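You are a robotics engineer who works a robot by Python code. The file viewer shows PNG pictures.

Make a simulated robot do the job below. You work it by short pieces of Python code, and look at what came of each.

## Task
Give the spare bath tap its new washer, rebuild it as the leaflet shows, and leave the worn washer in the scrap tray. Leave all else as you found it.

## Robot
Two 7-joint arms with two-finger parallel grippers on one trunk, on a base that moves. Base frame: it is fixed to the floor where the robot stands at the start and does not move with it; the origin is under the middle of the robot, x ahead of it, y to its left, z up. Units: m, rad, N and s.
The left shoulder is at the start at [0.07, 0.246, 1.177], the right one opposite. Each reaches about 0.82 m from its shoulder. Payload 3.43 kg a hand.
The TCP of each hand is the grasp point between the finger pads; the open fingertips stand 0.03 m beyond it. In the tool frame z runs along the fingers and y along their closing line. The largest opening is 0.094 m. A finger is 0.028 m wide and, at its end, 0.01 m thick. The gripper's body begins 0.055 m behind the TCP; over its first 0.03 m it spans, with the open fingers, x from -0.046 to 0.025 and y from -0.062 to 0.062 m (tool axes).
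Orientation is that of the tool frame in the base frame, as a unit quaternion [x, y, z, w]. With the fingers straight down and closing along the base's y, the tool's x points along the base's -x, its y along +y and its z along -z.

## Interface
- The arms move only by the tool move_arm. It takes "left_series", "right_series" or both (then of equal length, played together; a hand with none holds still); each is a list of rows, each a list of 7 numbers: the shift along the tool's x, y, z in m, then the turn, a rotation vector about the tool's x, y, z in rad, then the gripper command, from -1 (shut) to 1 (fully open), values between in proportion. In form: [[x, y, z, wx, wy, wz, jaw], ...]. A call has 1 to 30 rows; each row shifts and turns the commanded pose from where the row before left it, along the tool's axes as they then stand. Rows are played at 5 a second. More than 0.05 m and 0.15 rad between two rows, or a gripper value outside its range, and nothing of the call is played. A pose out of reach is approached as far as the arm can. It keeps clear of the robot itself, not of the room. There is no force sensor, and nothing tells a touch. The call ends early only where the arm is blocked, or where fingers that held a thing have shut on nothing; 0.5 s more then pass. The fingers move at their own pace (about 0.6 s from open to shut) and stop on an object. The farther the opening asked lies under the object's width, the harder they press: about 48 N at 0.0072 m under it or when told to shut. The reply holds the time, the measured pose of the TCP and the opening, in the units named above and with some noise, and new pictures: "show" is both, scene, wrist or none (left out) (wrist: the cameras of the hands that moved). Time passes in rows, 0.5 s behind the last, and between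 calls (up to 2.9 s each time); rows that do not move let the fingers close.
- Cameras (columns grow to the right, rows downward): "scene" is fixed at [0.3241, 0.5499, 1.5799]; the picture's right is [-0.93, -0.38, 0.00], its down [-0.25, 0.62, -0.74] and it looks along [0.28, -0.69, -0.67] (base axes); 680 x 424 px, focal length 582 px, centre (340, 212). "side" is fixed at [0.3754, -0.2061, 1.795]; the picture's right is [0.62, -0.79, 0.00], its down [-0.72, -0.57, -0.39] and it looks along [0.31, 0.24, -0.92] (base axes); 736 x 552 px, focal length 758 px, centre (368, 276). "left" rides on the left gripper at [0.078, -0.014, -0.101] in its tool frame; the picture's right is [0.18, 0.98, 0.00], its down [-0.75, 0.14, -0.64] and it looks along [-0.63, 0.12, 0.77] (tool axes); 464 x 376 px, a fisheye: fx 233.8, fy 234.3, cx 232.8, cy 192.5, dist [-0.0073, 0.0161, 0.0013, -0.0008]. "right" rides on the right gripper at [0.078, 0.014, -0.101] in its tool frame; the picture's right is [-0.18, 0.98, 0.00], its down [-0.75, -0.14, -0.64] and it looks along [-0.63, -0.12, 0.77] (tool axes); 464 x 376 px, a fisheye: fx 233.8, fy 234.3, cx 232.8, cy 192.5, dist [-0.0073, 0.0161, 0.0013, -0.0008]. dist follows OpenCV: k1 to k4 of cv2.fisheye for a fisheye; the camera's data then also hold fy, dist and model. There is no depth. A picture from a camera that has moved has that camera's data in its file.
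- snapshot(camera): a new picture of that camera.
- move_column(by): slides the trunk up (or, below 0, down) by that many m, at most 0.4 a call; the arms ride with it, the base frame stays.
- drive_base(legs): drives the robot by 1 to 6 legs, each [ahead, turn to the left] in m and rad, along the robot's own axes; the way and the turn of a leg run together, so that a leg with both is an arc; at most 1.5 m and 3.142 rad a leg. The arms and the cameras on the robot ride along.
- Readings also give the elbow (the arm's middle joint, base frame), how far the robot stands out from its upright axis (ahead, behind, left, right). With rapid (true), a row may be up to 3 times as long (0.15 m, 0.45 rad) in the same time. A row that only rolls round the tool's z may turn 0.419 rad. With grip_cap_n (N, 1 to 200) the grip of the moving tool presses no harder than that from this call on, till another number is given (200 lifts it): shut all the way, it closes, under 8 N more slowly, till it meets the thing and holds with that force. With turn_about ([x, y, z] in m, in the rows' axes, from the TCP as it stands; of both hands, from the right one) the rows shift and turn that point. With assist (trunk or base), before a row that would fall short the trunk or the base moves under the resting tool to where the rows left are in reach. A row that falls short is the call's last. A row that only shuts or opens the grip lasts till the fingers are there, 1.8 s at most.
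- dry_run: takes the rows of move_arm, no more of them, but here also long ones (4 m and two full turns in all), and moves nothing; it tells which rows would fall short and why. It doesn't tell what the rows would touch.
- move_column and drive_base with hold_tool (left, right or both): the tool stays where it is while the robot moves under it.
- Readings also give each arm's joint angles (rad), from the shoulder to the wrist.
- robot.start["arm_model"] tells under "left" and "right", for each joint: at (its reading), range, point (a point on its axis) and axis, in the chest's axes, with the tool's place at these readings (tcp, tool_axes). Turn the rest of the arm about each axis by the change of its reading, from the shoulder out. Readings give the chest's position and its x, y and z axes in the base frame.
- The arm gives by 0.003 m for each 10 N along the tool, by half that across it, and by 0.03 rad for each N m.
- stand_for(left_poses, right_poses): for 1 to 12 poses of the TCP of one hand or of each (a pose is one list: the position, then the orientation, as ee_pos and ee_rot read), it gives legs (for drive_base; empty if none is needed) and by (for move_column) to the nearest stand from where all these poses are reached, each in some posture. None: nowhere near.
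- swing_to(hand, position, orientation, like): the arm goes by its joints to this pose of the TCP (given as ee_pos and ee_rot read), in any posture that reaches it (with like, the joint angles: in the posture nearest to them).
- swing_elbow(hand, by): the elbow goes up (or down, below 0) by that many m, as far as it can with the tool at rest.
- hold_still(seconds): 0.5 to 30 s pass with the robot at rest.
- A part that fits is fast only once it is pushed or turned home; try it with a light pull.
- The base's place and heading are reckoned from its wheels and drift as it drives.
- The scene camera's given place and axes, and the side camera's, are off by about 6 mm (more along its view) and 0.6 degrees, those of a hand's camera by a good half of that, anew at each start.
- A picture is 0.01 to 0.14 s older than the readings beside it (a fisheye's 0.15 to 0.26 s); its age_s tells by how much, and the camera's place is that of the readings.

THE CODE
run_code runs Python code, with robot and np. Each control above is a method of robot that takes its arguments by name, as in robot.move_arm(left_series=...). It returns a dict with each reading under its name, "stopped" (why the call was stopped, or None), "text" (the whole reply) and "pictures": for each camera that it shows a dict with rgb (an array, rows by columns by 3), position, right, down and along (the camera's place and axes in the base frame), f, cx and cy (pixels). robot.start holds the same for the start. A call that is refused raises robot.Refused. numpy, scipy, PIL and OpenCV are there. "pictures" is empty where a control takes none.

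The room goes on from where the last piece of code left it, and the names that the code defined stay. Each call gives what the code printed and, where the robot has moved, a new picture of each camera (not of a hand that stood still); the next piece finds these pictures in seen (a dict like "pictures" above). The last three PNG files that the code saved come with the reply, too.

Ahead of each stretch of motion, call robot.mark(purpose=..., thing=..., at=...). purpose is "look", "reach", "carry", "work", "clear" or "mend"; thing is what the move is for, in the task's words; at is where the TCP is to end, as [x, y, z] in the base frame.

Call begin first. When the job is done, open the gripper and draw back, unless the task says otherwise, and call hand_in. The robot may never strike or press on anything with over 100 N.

Request:
begin()

```text
The code runs in /workdir/runs/start0.
time: 0.0
left_ee_pos: [0.4208, 0.289, 1.099]
left_ee_rot: [-0.001, 1.0, 0.0, 0.0]
left_finger_gap: 0.094
left_joint angles: [2.96, -0.283, -0.269, 2.073, 0.702, -1.168, -0.122]
left_elbow: [0.1481, 0.1729, 1.4435]
right_ee_pos: [0.409, -0.1104, 1.1508]
right_ee_rot: [0.0, 1.0, 0.0, 0.0]
right_finger_gap: 0.0938
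right_joint angles: [2.457, 0.639, 1.101, 1.951, 1.709, 1.754, -2.581]
right_elbow: [0.2388, -0.3934, 1.3594]
trunk travel left (down, up): [-0.757, 0.083]
robot x, y, heading: [0.0042, -0.0005, -0.001]
stands out: [0.472, 0.272, 0.351, 0.471]
chest position: [-0.0, -0.0003, 1.1778]
chest axes: [[1.0, 0.0, -0.0001], [0.0, 1.0, 0.0], [0.0001, 0.0, 1.0]]
at 0 s; pictures: scene, right, left, side
```

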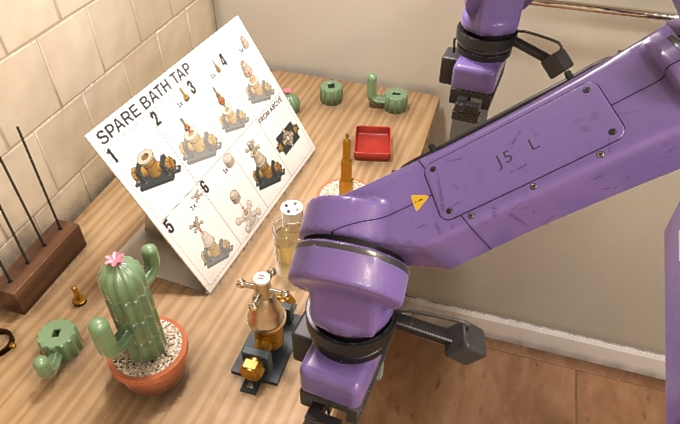

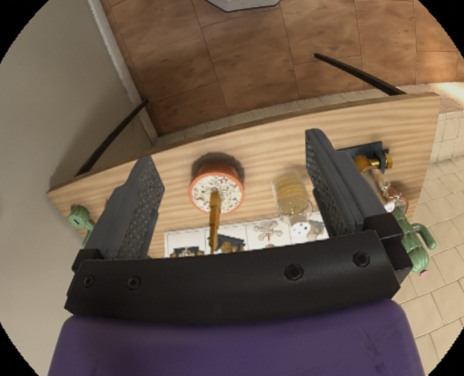

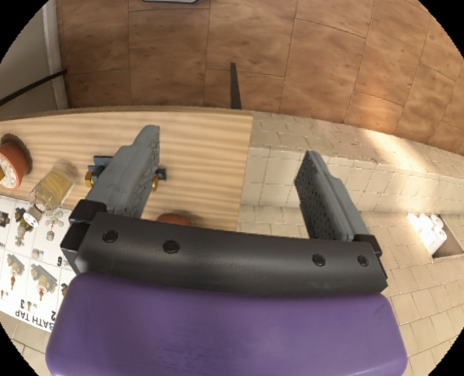

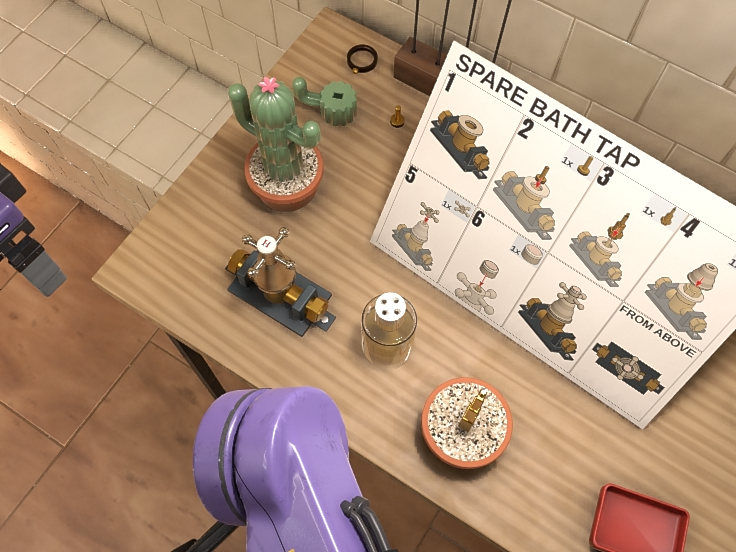

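```python
from PIL import Image
import cv2
print(robot.start.keys())
P=robot.start['pictures']
for k,v in P.items():
    print(k,{a:b for a,b in v.items() if a!='rgb'})
print(robot.start['arm_model'])
def crop(p,box,s,name):
    im=Image.fromarray(p['rgb'] if isinstance(p,dict) else p).crop(box)
    im=im.resize((int(im.width*s),int(im.height*s)),Image.LANCZOS); im.save(name)
crop(P['side'],(370,30,736,440),3.5,'a.png')
crop(P['side'],(210,200,350,350),7,'b.png')
crop(P['scene'],(80,10,330,300),4.5,'c.png')
```

```text
dict_keys(['stopped', 'text', 'time', 'left_ee_pos', 'left_ee_rot', 'left_finger_gap', 'left_joint angles', 'left_elbow', 'right_ee_pos', 'right_ee_rot', 'right_finger_gap', 'right_joint angles', 'right_elbow', 'trunk travel left (down, up)', 'robot x, y, heading', 'stands out', 'chest position', 'chest axes', 'pictures', 'arm_model'])
scene {'position': array([0.3241, 0.5499, 1.5799]), 'right': array([-0.9253, -0.3791,  0.    ]), 'down': array([-0.2538,  0.6196, -0.7428]), 'along': array([ 0.2816, -0.6873, -0.6696]), 'f': 582.5, 'cx': 340.0, 'cy': 212.0, 'age_s': 0.032}
right {'position': array([ 0.3325, -0.0945,  1.2518]), 'right': array([1.829e-01, 9.832e-01, 2.000e-04]), 'down': array([ 0.7541, -0.1405,  0.6416]), 'along': array([ 0.6307, -0.1171, -0.7671]), 'f': 233.8, 'cx': 232.8, 'cy': 192.5, 'fy': 234.3, 'dist': array([-0.0073,  0.0161,  0.0013, -0.0008]), 'model': 'fisheye', 'age_s': 0.247}
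left {'position': array([0.3422, 0.2748, 1.1989]), 'right': array([-0.1846,  0.9828, -0.0011]), 'down': array([0.7548, 0.1425, 0.6403]), 'along': array([ 0.6295,  0.1174, -0.7681]), 'f': 233.8, 'cx': 232.8, 'cy': 192.5, 'fy': 234.3, 'dist': array([-0.0073,  0.0161,  0.0013, -0.0008]), 'model': 'fisheye', 'age_s': 0.2}
side {'position': array([ 0.3754, -0.2061,  1.795 ]), 'right': array([ 0.6154, -0.7882,  0.    ]), 'down': array([-0.7244, -0.5656, -0.3942]), 'along': array([ 0.3107,  0.2426, -0.919 ]), 'f': 758.3, 'cx': 368.0, 'cy': 276.0, 'age_s': 0.014}
{'left': {'at': [2.95955, -0.28257, -0.26896, 2.0738, 0.7011, -1.1671, -0.12235], 'range': [[-1.15192, 2.96706], [-0.40143, 2.56563], [-2.56563, 2.56563], [0.03491, 2.51327], [-2.86234, 2.86234], [-2.86234, 2.86234], [-3.00197, 3.00197]], 'point': [[0.0699, 0.1771, 0.0001], [0.0699, 0.2463, 0.0001], [0.085, 0.2221, 0.0821], [0.1487, 0.1731, 0.2705], [0.2482, 0.2078, 0.2353], [0.4207, 0.2893, 0.1115], [0.4207, 0.2892, 0.0565]], 'axis': [[0.0, -1.0, 0.0], [-0.9835, 0.0, 0.181], [-0.1738, 0.2789, -0.9445], [-0.2126, 0.9258, 0.3125], [-0.7586, -0.358, 0.5444], [0.1053, -0.8594, 0.5004], [-0.0006, 0.0002, 1.0]], 'slides': [False, False, False, False, False, False, False], 'tcp': [0.4208, 0.2892, -0.0785], 'tool_axes': [[-1.0, 0.0001, -0.0006], [0.0001, 1.0, -0.0002], [0.0006, -0.0002, -1.0]]}, 'right': {'at': [2.45673, 0.63949, 1.1013, 1.9511, 1.7085, 1.75353, -2.58134], 'range': [[-1.15192, 2.96706], [-0.40143, 2.56563], [-2.56563, 2.56563], [0.03491, 2.51327], [-2.86234, 2.86234], [-2.86234, 2.86234], [-3.00197, 3.00197]], 'point': [[0.0699, -0.1771, 0.0001], [0.0699, -0.2463, 0.0001], [0.1139, -0.2981, 0.0541], [0.2372, -0.3978, 0.1838], [0.3068, -0.3115, 0.1901], [0.4091, -0.11, 0.1643], [0.4091, -0.11, 0.1093]], 'axis':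 [[0.0, -1.0, 0.0], [0.7746, 0.0, -0.6325], [0.5075, -0.5967, 0.6216], [-0.5201, 0.363, 0.7731], [0.4496, 0.886, -0.1136], [-0.4599, 0.7337, -0.5002], [0.0003, 0.0002, -1.0]], 'slides': [False, False, False, False, False, False, False], 'tcp': [0.4091, -0.11, -0.0257], 'tool_axes': [[-1.0, 0.0001, -0.0003], [0.0001, 1.0, 0.0002], [0.0003, 0.0002, -1.0]]}}
at 0 s; pictures: a.png, b.png, c.png
```

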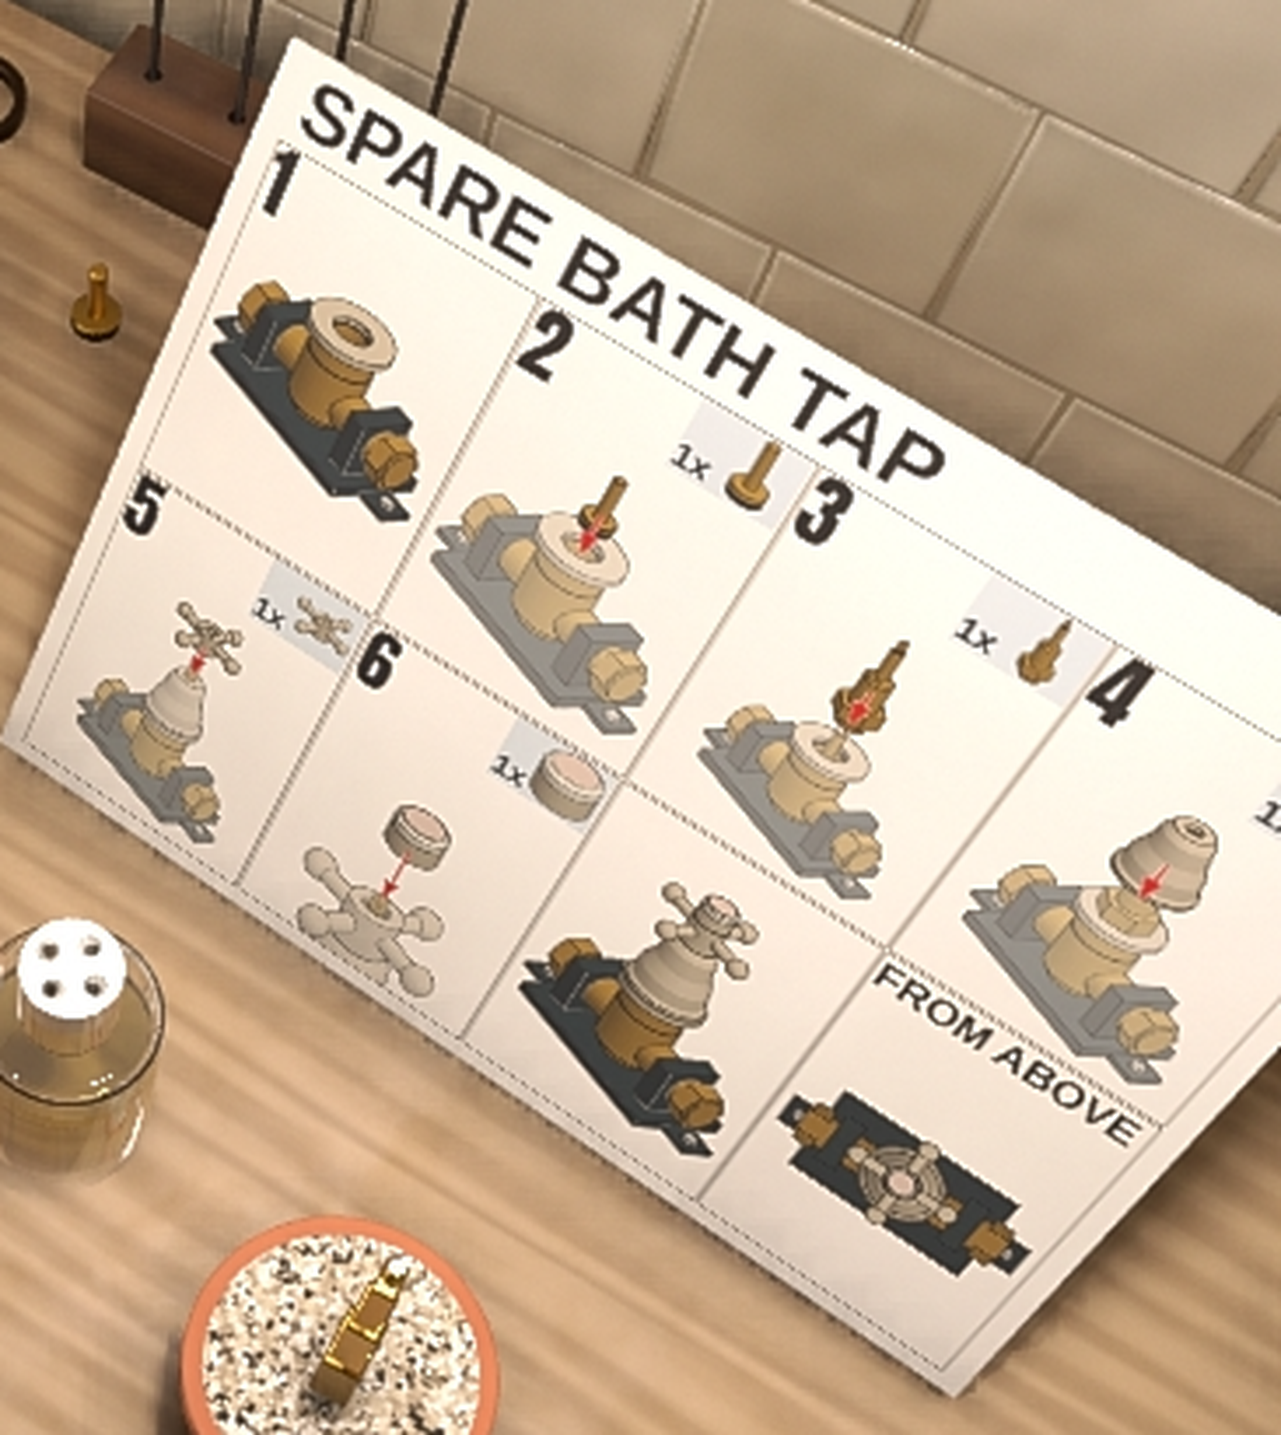

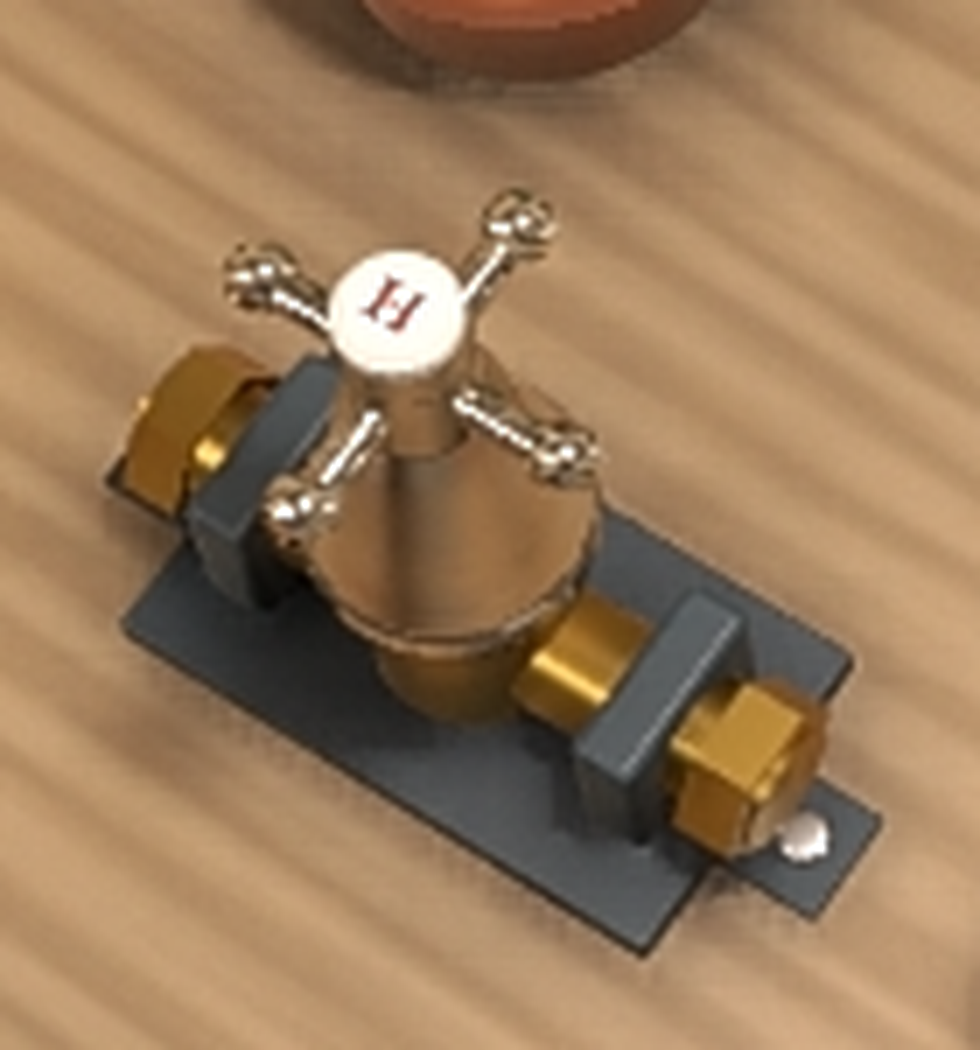

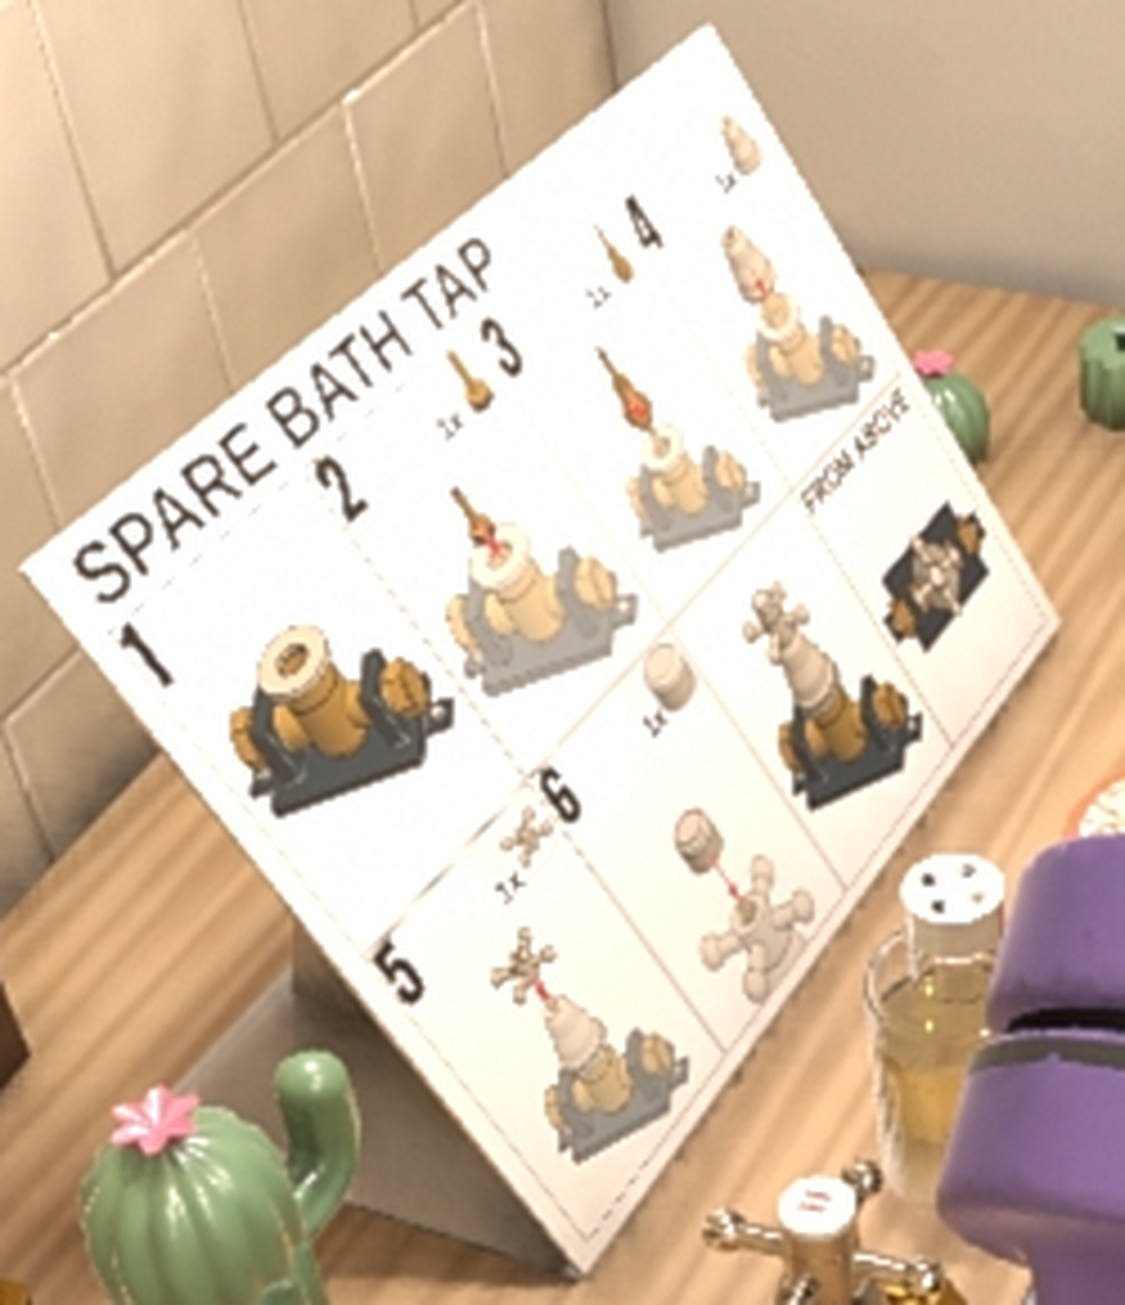

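```python
def avg(cam,n=8):
    ims=[]
    for i in range(n):
        r=robot.snapshot(camera=cam); p=r['pictures'][cam]; ims.append(p['rgb'].astype(float))
    q=dict(p); q['rgb']=np.clip(np.mean(ims,0)+.5,0,255).astype(np.uint8); q['time']=r.get('time')
    return q
S0=avg('side'); C0=avg('scene')
print(S0['time'],C0['time'])
def ray(p,u,v):
    x=(u-p['cx'])/p['f']; y=(v-p['cy'])/p.get('fy',p['f'])
    if p.get('model')=='fisheye':
        td=np.hypot(x,y); th=td; k=p['dist']
        for _ in range(20):
            th=td/(1+k[0]*th**2+k[1]*th**4+k[2]*th**6+k[3]*th**8)
        d=np.array([np.sin(th)*x/td,np.sin(th)*y/td,np.cos(th)]) if td>1e-9 else np.array([0,0,1.])
    else: d=np.array([x,y,1.])
    d=d[0]*np.array(p['right'])+d[1]*np.array(p['down'])+d[2]*np.array(p['along'])
    return np.array(p['position']),d/np.linalg.norm(d)
def proj(p,X):
    d=np.asarray(X,float)-p['position']; x=d@p['right']; y=d@p['down']; z=d@p['along']
    if p.get('model')=='fisheye':
        r=np.hypot(x,y); th=np.arctan2(r,z); k=p['dist']; td=th*(1+k[0]*th**2+k[1]*th**4+k[2]*th**6+k[3]*th**8)
        return np.stack([p['cx']+p['f']*td*x/r,p['cy']+p['fy']*td*y/r],-1)
    return np.stack([p['cx']+p['f']*x/z,p['cy']+p['f']*y/z],-1)
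def tri(*obs):
    A=np.zeros((3,3));b=np.zeros(3)
    for p,u,v in obs:
        o,d=ray(p,u,v); M=np.eye(3)-np.outer(d,d); A+=M;b+=M@o
    X=np.linalg.solve(A,b)
    return X.round(4),[(proj(p,X)-[u,v]).round(1) for p,u,v in obs]
def onz(p,u,v,z):
    o,d=ray(p,u,v); return o+d*(z-o[2])/d[2]
src=np.float32([[370+293/3.5,30+38/3.5],[370+955/3.5,30+1397/3.5],[370+2/3.5,30+742/3.5]])
print('cap',tri((S0,210+397/7,200+310/7),(C0,80+817/4.5,10+1203/4.5)))
print('leaf TL',tri((S0,370+293/3.5,30+38/3.5),(C0,80+20/4.5,10+567/4.5)))
print('leaf BL',tri((S0,370+2/3.5,30+742/3.5),(C0,80+582/4.5,10+1275/4.5)))
print('leaf BR',tri((S0,370+955/3.5,30+1397/3.5),(C0,80+1060/4.5,10+625/4.5)))
print('shaker',tri((S0,370+72/3.5,30+967/3.5),(C0,80+952/4.5,10+888/4.5)))
crop(C0,(215,255,315,405),8,'a.png')
crop(C0,(0,230,200,400),5,'b.png')
crop(S0,(220,30,450,220),5,'c.png')
```

```text
None None
cap (array([0.606 , 0.1195, 1.0076]), [array([ 1.8, -3.7]), array([3.4, 1.4])])
leaf TL (array([0.8903, 0.0732, 1.1243]), [array([ 1.2, -4.3]), array([3.2, 2. ])])
leaf BL (array([0.7394, 0.0707, 0.8607]), [array([ 1.7, -3.9]), array([3.4, 1.5])])
leaf BR (array([ 0.7442, -0.353 ,  0.8586]), [array([ 1.8, -3.8]), array([2.3, 1. ])])
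shaker (array([ 0.6387, -0.0358,  0.9908]), [array([ 1.9, -3.9]), array([3. , 1.3])])
at 0 s; pictures: a.png, b.png, c.png
```

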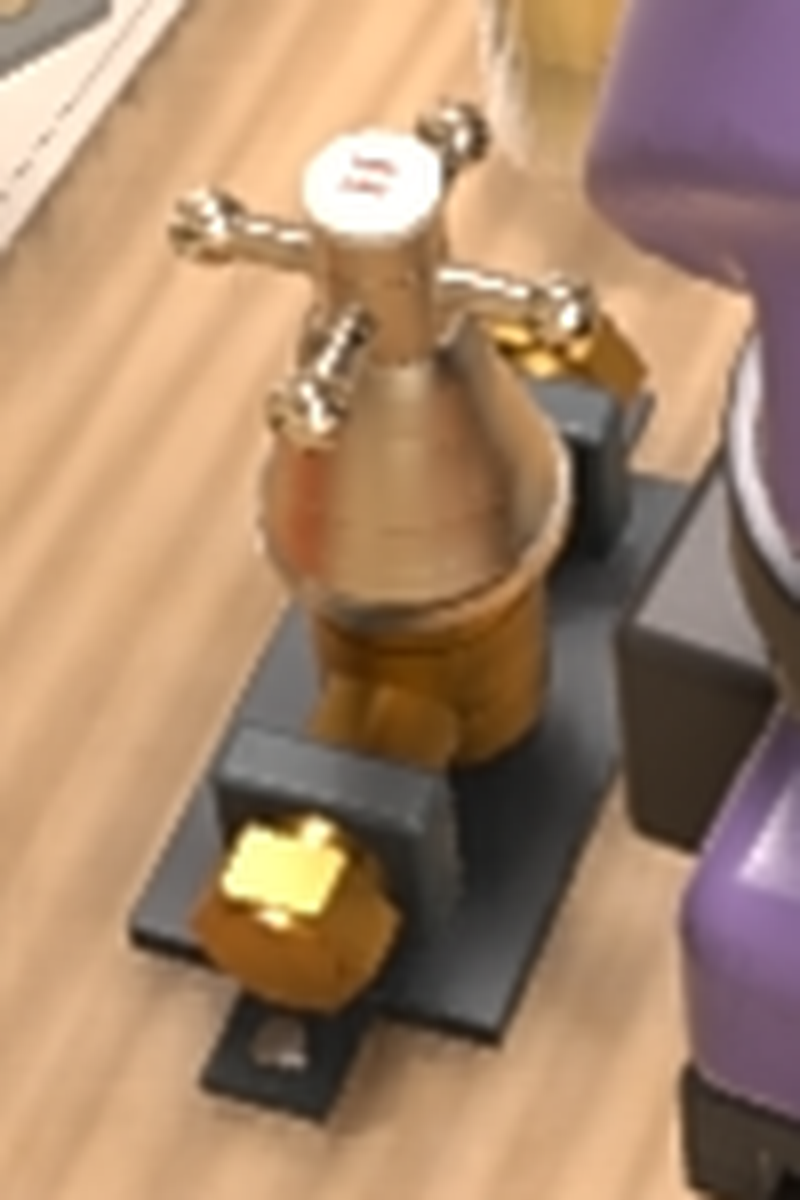

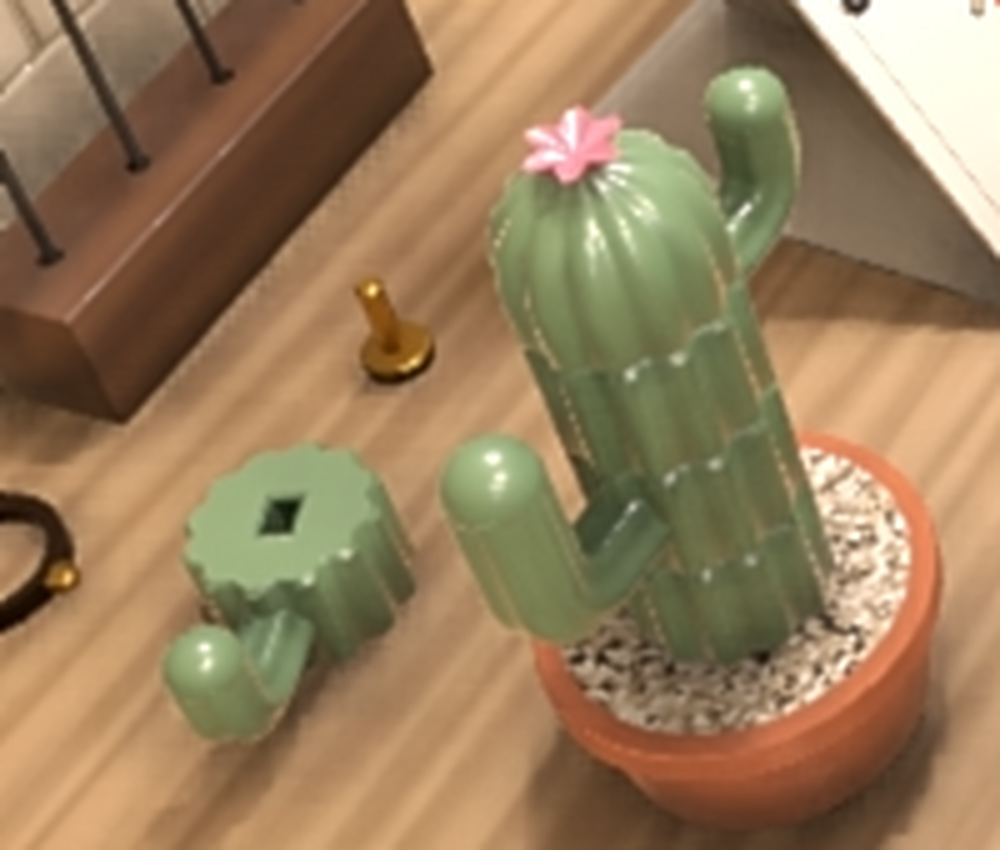

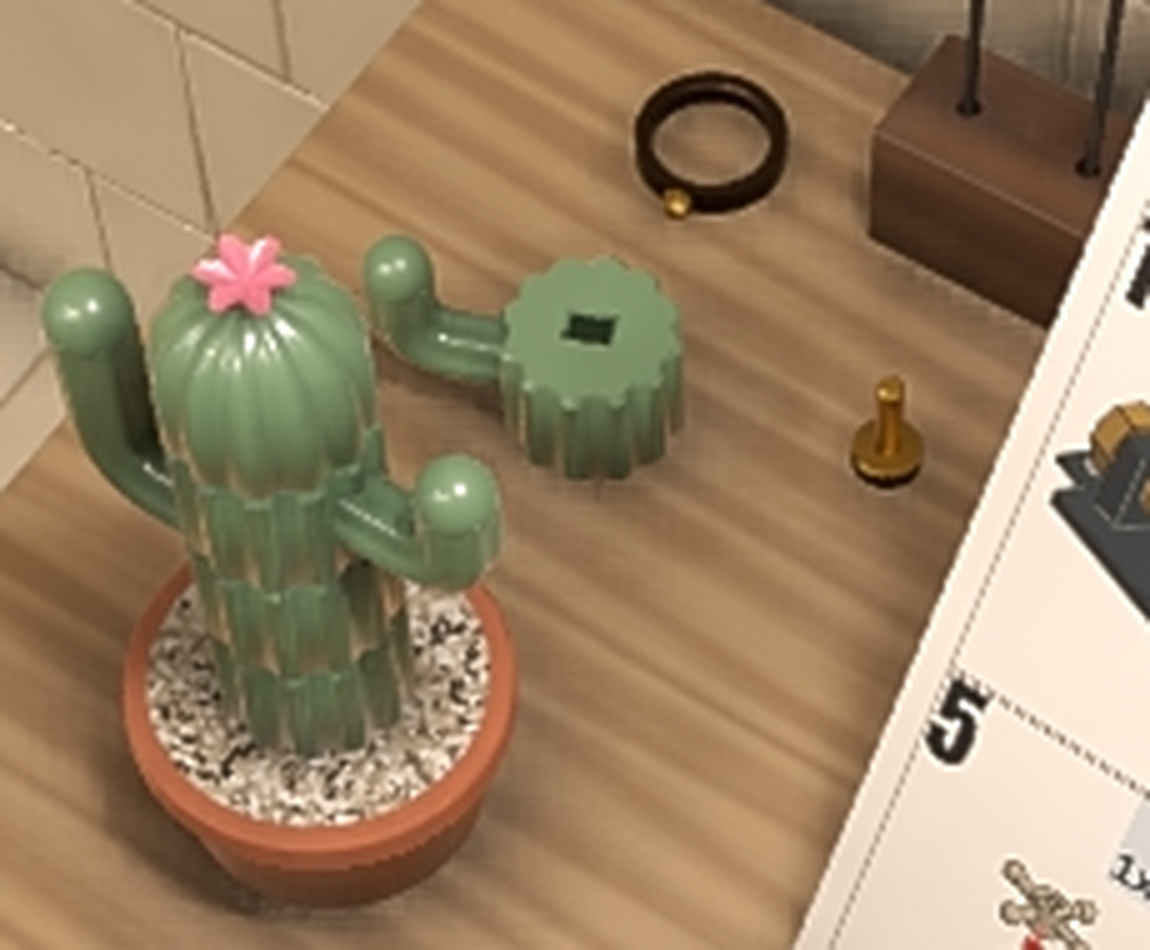

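```python
sb=lambda x,y:(S0,210+x/7,200+y/7)
sc=lambda x,y:(S0,220+x/5,30+y/5)
ca=lambda x,y:(C0,215+x/8,255+y/8)
cb=lambda x,y:(C0,x/5,230+y/5)
pts={'cap':(sb(397,310),ca(373,180)),
'ball+x':(sb(519,222),ca(205,222)),'ball+y':(sb(260,277),ca(305,410)),'ball-x':(sb(299,510),ca(562,310)),'ball-y':(sb(566,454),ca(452,135)),
'plate-x+y':(sb(122,622),ca(500,1030)),
'new top':(sc(890,385),cb(370,289)),'new base':(sc(886,452),cb(396,347)),
'flower':(sc(246,272),cb(573,143)),'armL':(sc(87,310),cb(492,482)),'armR':(sc(457,497),cb(746,107)),
'seg hole':(sc(590,329),cb(282,516)),'segarm':(sc(397,268),cb(205,666)),'bead':(sc(677,203),cb(62,575)),
'block bottom':(sc(870,236),cb(124,422)),'block top':(sc(875,132),cb(70,322)),
}
for k,v in pts.items(): print(k,tri(*v))
L0=avg('left');R0=avg('right')
crop(L0,(0,90,280,340),4.5,'a.png'); crop(R0,(150,80,464,300),4.5,'b.png')
crop(C0,(270,60,450,220),6,'c.png')
```

```text
cap (array([0.606 , 0.1196, 1.0074]), [array([ 1.8, -3.6]), array([3.3, 1.4])])
ball+x (array([0.6377, 0.1229, 0.9866]), [array([ 1.8, -3.8]), array([3.5, 1.5])])
ball+y (array([0.6032, 0.1511, 0.9857]), [array([ 1.9, -4. ]), array([3.8, 1.5])])
ball-x (array([0.5744, 0.1169, 0.9861]), [array([ 1.9, -3.7]), array([3.4, 1.3])])
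ball-y (array([0.6095, 0.0888, 0.9853]), [array([ 1.7, -3.5]), array([3.1, 1.3])])
plate-x+y (array([0.5655, 0.1763, 0.8644]), [array([ 1.8, -3.2]), array([3.3, 1.2])])
new top (array([0.9191, 0.162 , 0.8936]), [array([ 1. , -3.2]), array([3. , 1.4])])
new base (array([0.9189, 0.1613, 0.8642]), [array([ 1.4, -4.2]), array([3.9, 1.8])])
flower (array([0.7376, 0.2183, 1.0867]), [array([ 1.1, -3.7]), array([3.6, 1.7])])
armL (array([0.7334, 0.275 , 1.0305]), [array([ 1.1, -3.5]), array([3.7, 1.6])])
armR (array([0.7413, 0.1623, 1.0436]), [array([ 1.3, -3.7]), array([3.4, 1.6])])
seg hole (array([0.8799, 0.2405, 0.8974]), [array([ 1.1, -3.6]), array([3.7, 1.6])])
segarm (array([0.8556, 0.2915, 0.9087]), [array([ 1. , -3.3]), array([3.6, 1.5])])
bead (array([0.9516, 0.266 , 0.8635]), [array([ 1.1, -3.9]), array([4. , 1.7])])
block bottom (array([0.9805, 0.2141, 0.8596]), [array([ 1.1, -3.9]), array([3.8, 1.7])])
block top (array([0.9797, 0.2139, 0.9075]), [array([ 1. , -3.7]), array([3.6, 1.6])])
at 0 s; pictures: a.png, b.png, c.png
```

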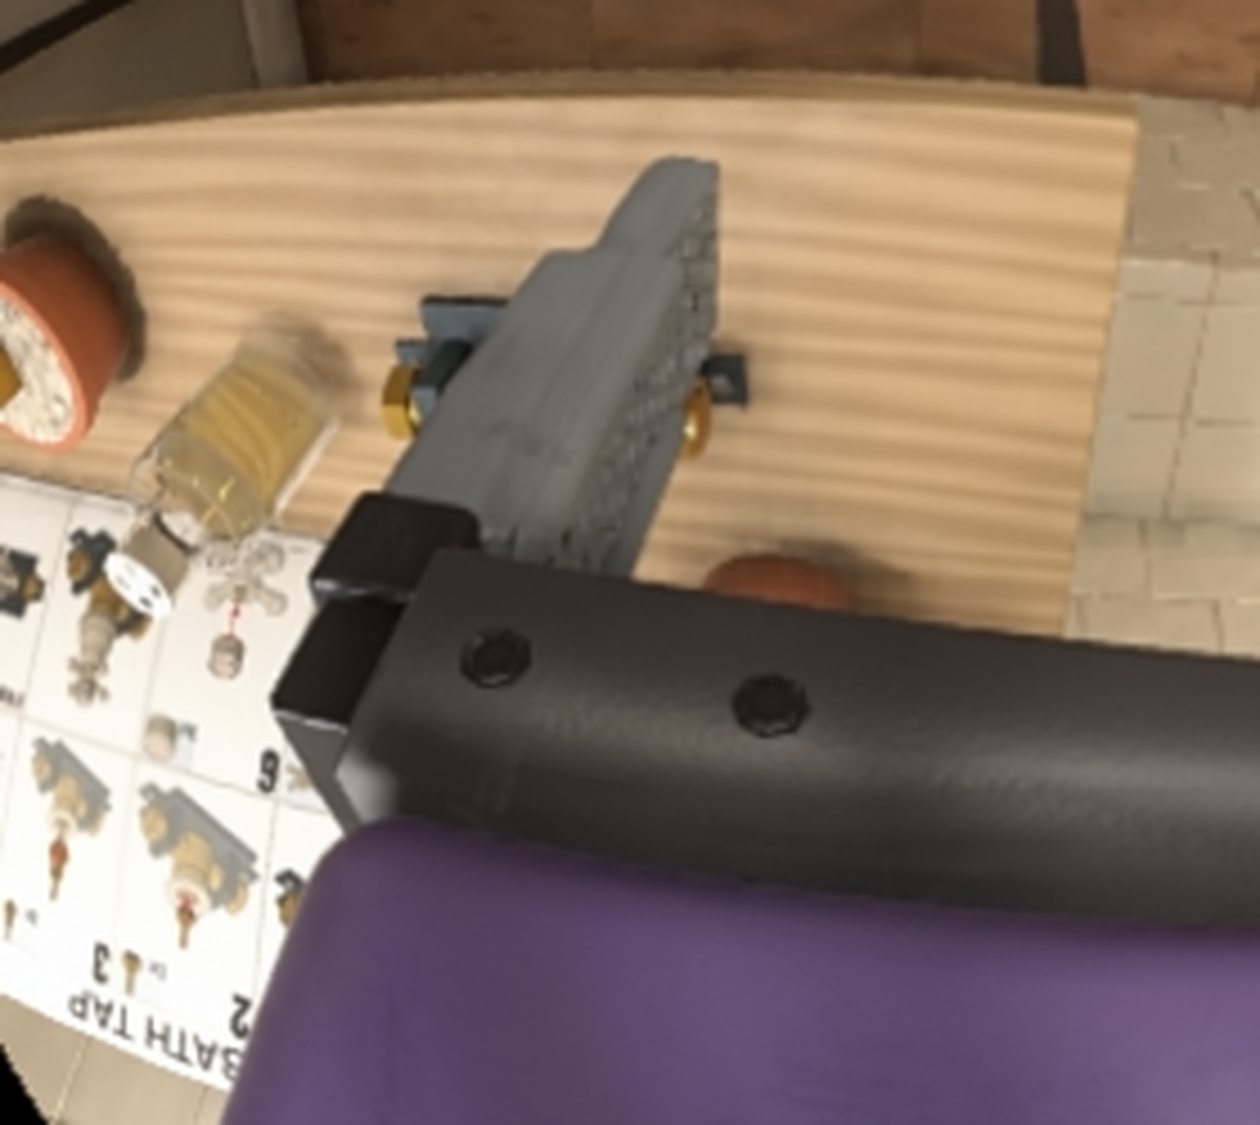

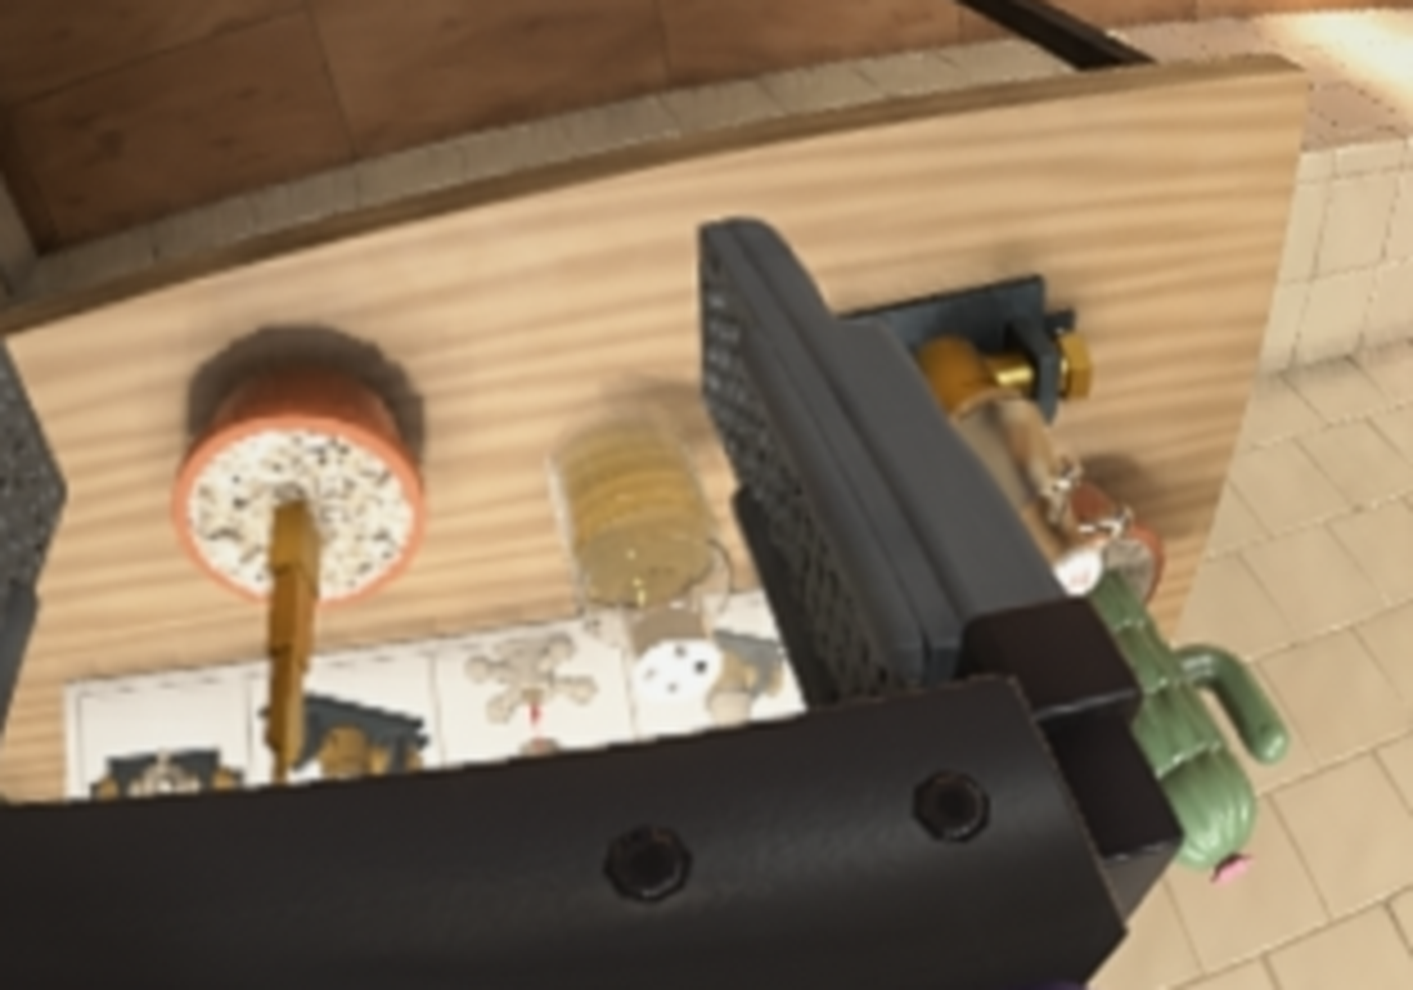

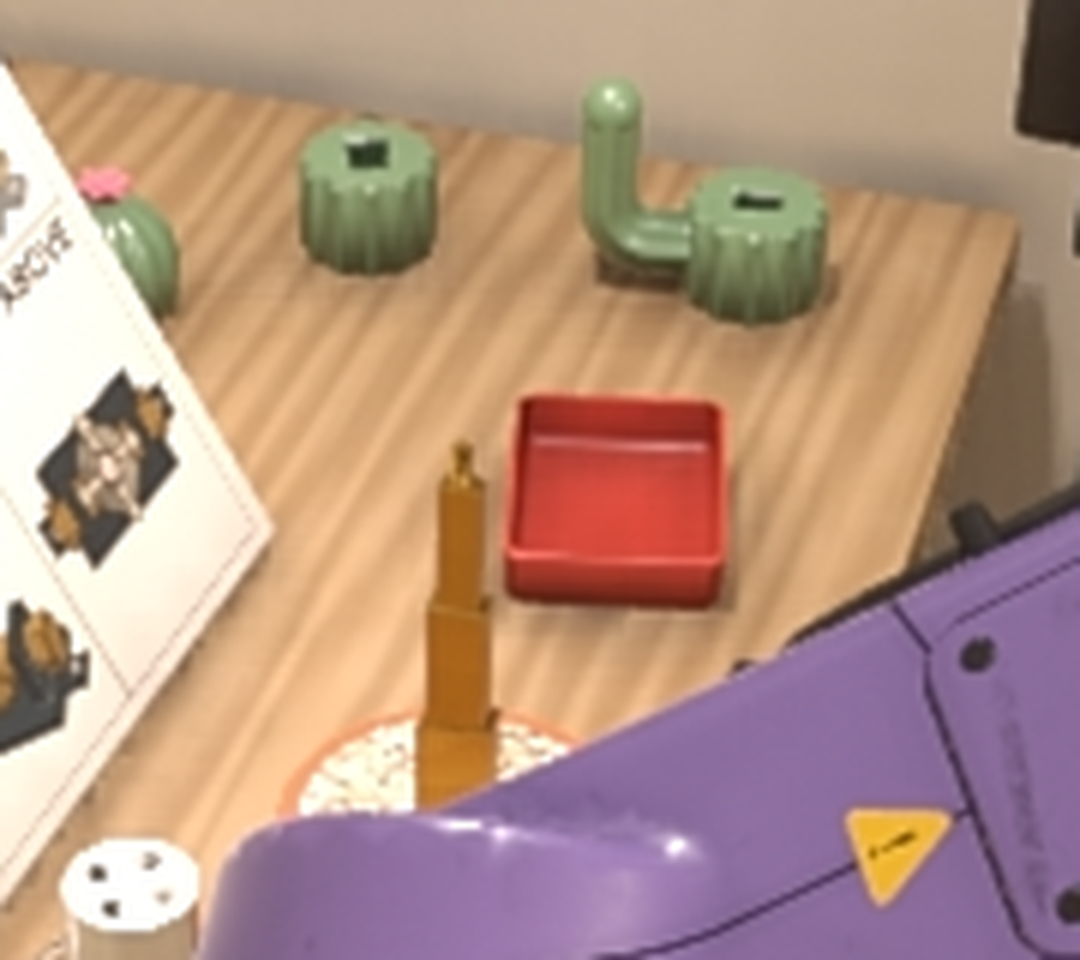

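```python
crop(L0,(0,0,464,376),3,'a.png'); crop(R0,(0,0,464,376),3,'b.png'); crop(S0,(0,0,736,552),2,'c.png')
print('table corner',onz(S0,92,279,.858),onz(L0,1140/4.5,90+120/4.5,.858),onz(R0,150+1308/4.5,80+72/4.5,.858),onz(C0,270+1018/6,60+218/6,.858))
print('leg L',onz(L0,233,63,0),onz(R0,315,55,0),'leg R',onz(R0,148,100,0),onz(L0,67,70,0))
print('base front',[onz(R0,u,v,z) for u,v in[(224,11),(278,5),(207,0)] for z in (0.05,0.25)])
print('base front L',[onz(L0,u,v,z) for u,v in[(143,1),(197,2)] for z in (0.05,0.25)])
print('ledge',onz(L0,260,112,0),onz(L0,340,125,0),onz(R0,200,127,0))
for u,v in [(518,396),(727,402),(727,558),(505,552)]: print('tray',onz(C0,270+u/6,60+v/6,.882))
for u,v in [(604,483),(691,512)]: print('trayS',onz(S0,u,v,.882))
print(tri((C0,270+518/6,60+396/6),(S0,690,513)),tri((C0,270+505/6,60+552/6),(S0,605,484)))
print('spike',tri((C0,270+463/6,60+445/6),(S0,484,392)))
q=[0,1,0,0]
print(robot.stand_for(left_poses=[[0.919,0.162,0.895]+q,[0.919,0.162,1.15]+q,[0.606,0.12,0.93]+q,[0.606,0.12,1.1]+q]))
print(robot.stand_for(left_poses=[[0.919,0.162,0.895]+q]))
print(robot.stand_for(left_poses=[[0.606,0.12,0.93]+q,[0.606,0.12,1.1]+q]))
print(robot.stand_for(right_poses=[[0.606,0.12,0.93]+q,[0.606,0.12,1.1]+q,[0.61,-0.43,0.9]+q]))
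```

```text
table corner [0.46074314 0.3305613  0.858     ] [0.46646415 0.32996883 0.858     ] [0.47120009 0.33828478 0.858     ] [ 0.56423889 -0.66021752  0.858     ]
leg L [0.51051421 0.30608991 0.        ] [0.51779049 0.31026575 0.        ] leg R [ 0.60344343 -0.63329958  0.        ] [ 0.60600293 -0.64194186  0.        ]
base front [array([ 0.23360462, -0.11735525,  0.05      ]), array([ 0.25006249, -0.11355175,  0.25      ]), array([0.24007386, 0.13766467, 0.05      ]), array([0.25545514, 0.09902852, 0.25      ]), array([ 0.16140627, -0.18354168,  0.05      ]), array([ 0.18987919, -0.16872363,  0.25      ])]
base front L [array([ 0.24213286, -0.16297396,  0.05      ]), array([ 0.2595525 , -0.08676647,  0.25      ]), array([0.23387522, 0.09153442, 0.05      ]), array([0.25273235, 0.12343721, 0.25      ])]
ledge [0.74496934 0.49793883 0.        ] [0.70375091 0.97997594 0.        ] [ 0.83976249 -0.38247555  0.        ]
tray [ 0.68945103 -0.43401602  0.882     ]
tray [ 0.6192692 -0.4586493  0.882    ]
tray [ 0.58950217 -0.36991646  0.882     ]
tray [ 0.65974665 -0.34481015  0.882     ]
trayS [ 0.64618536 -0.34581694  0.882     ]
trayS [ 0.67986815 -0.44201245  0.882     ]
(array([ 0.6868, -0.443 ,  0.8747]), [array([2.6, 1. ]), array([ 2.2, -4.6])]) (array([ 0.6537, -0.3469,  0.8794]), [array([3.2, 1.2]), array([ 2.5, -5.2])])
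spike (array([ 0.6056, -0.1781,  1.0432]), [array([2.5, 1. ]), array([ 1.9, -3.8])])
{'stopped': None, 'text': 'legs: [[0.0, 0.244], [0.3092, 0.0], [0.0, -0.506]]\nby: 0.0', 'legs': [[0.0, 0.244], [0.3092, 0.0], [0.0, -0.506]], 'by': 0.0, 'pictures': {}}
{'stopped': None, 'text': 'legs: [[0.375, 0.0]]\nby: 0.0', 'legs': [[0.375, 0.0]], 'by': 0.0, 'pictures': {}}
{'stopped': None, 'text': 'legs: [[0.075, 0.0]]\nby: 0.0', 'legs': [[0.075, 0.0]], 'by': 0.0, 'pictures': {}}
{'stopped': None, 'text': 'legs: [[0.0, 0.464], [0.1677, 0.0], [0.0, -0.464]]\nby: 0.0', 'legs': [[0.0, 0.464], [0.1677, 0.0], [0.0, -0.464]], 'by': 0.0, 'pictures': {}}
at 0 s; pictures: scene, side, a.png, b.png, c.png
```

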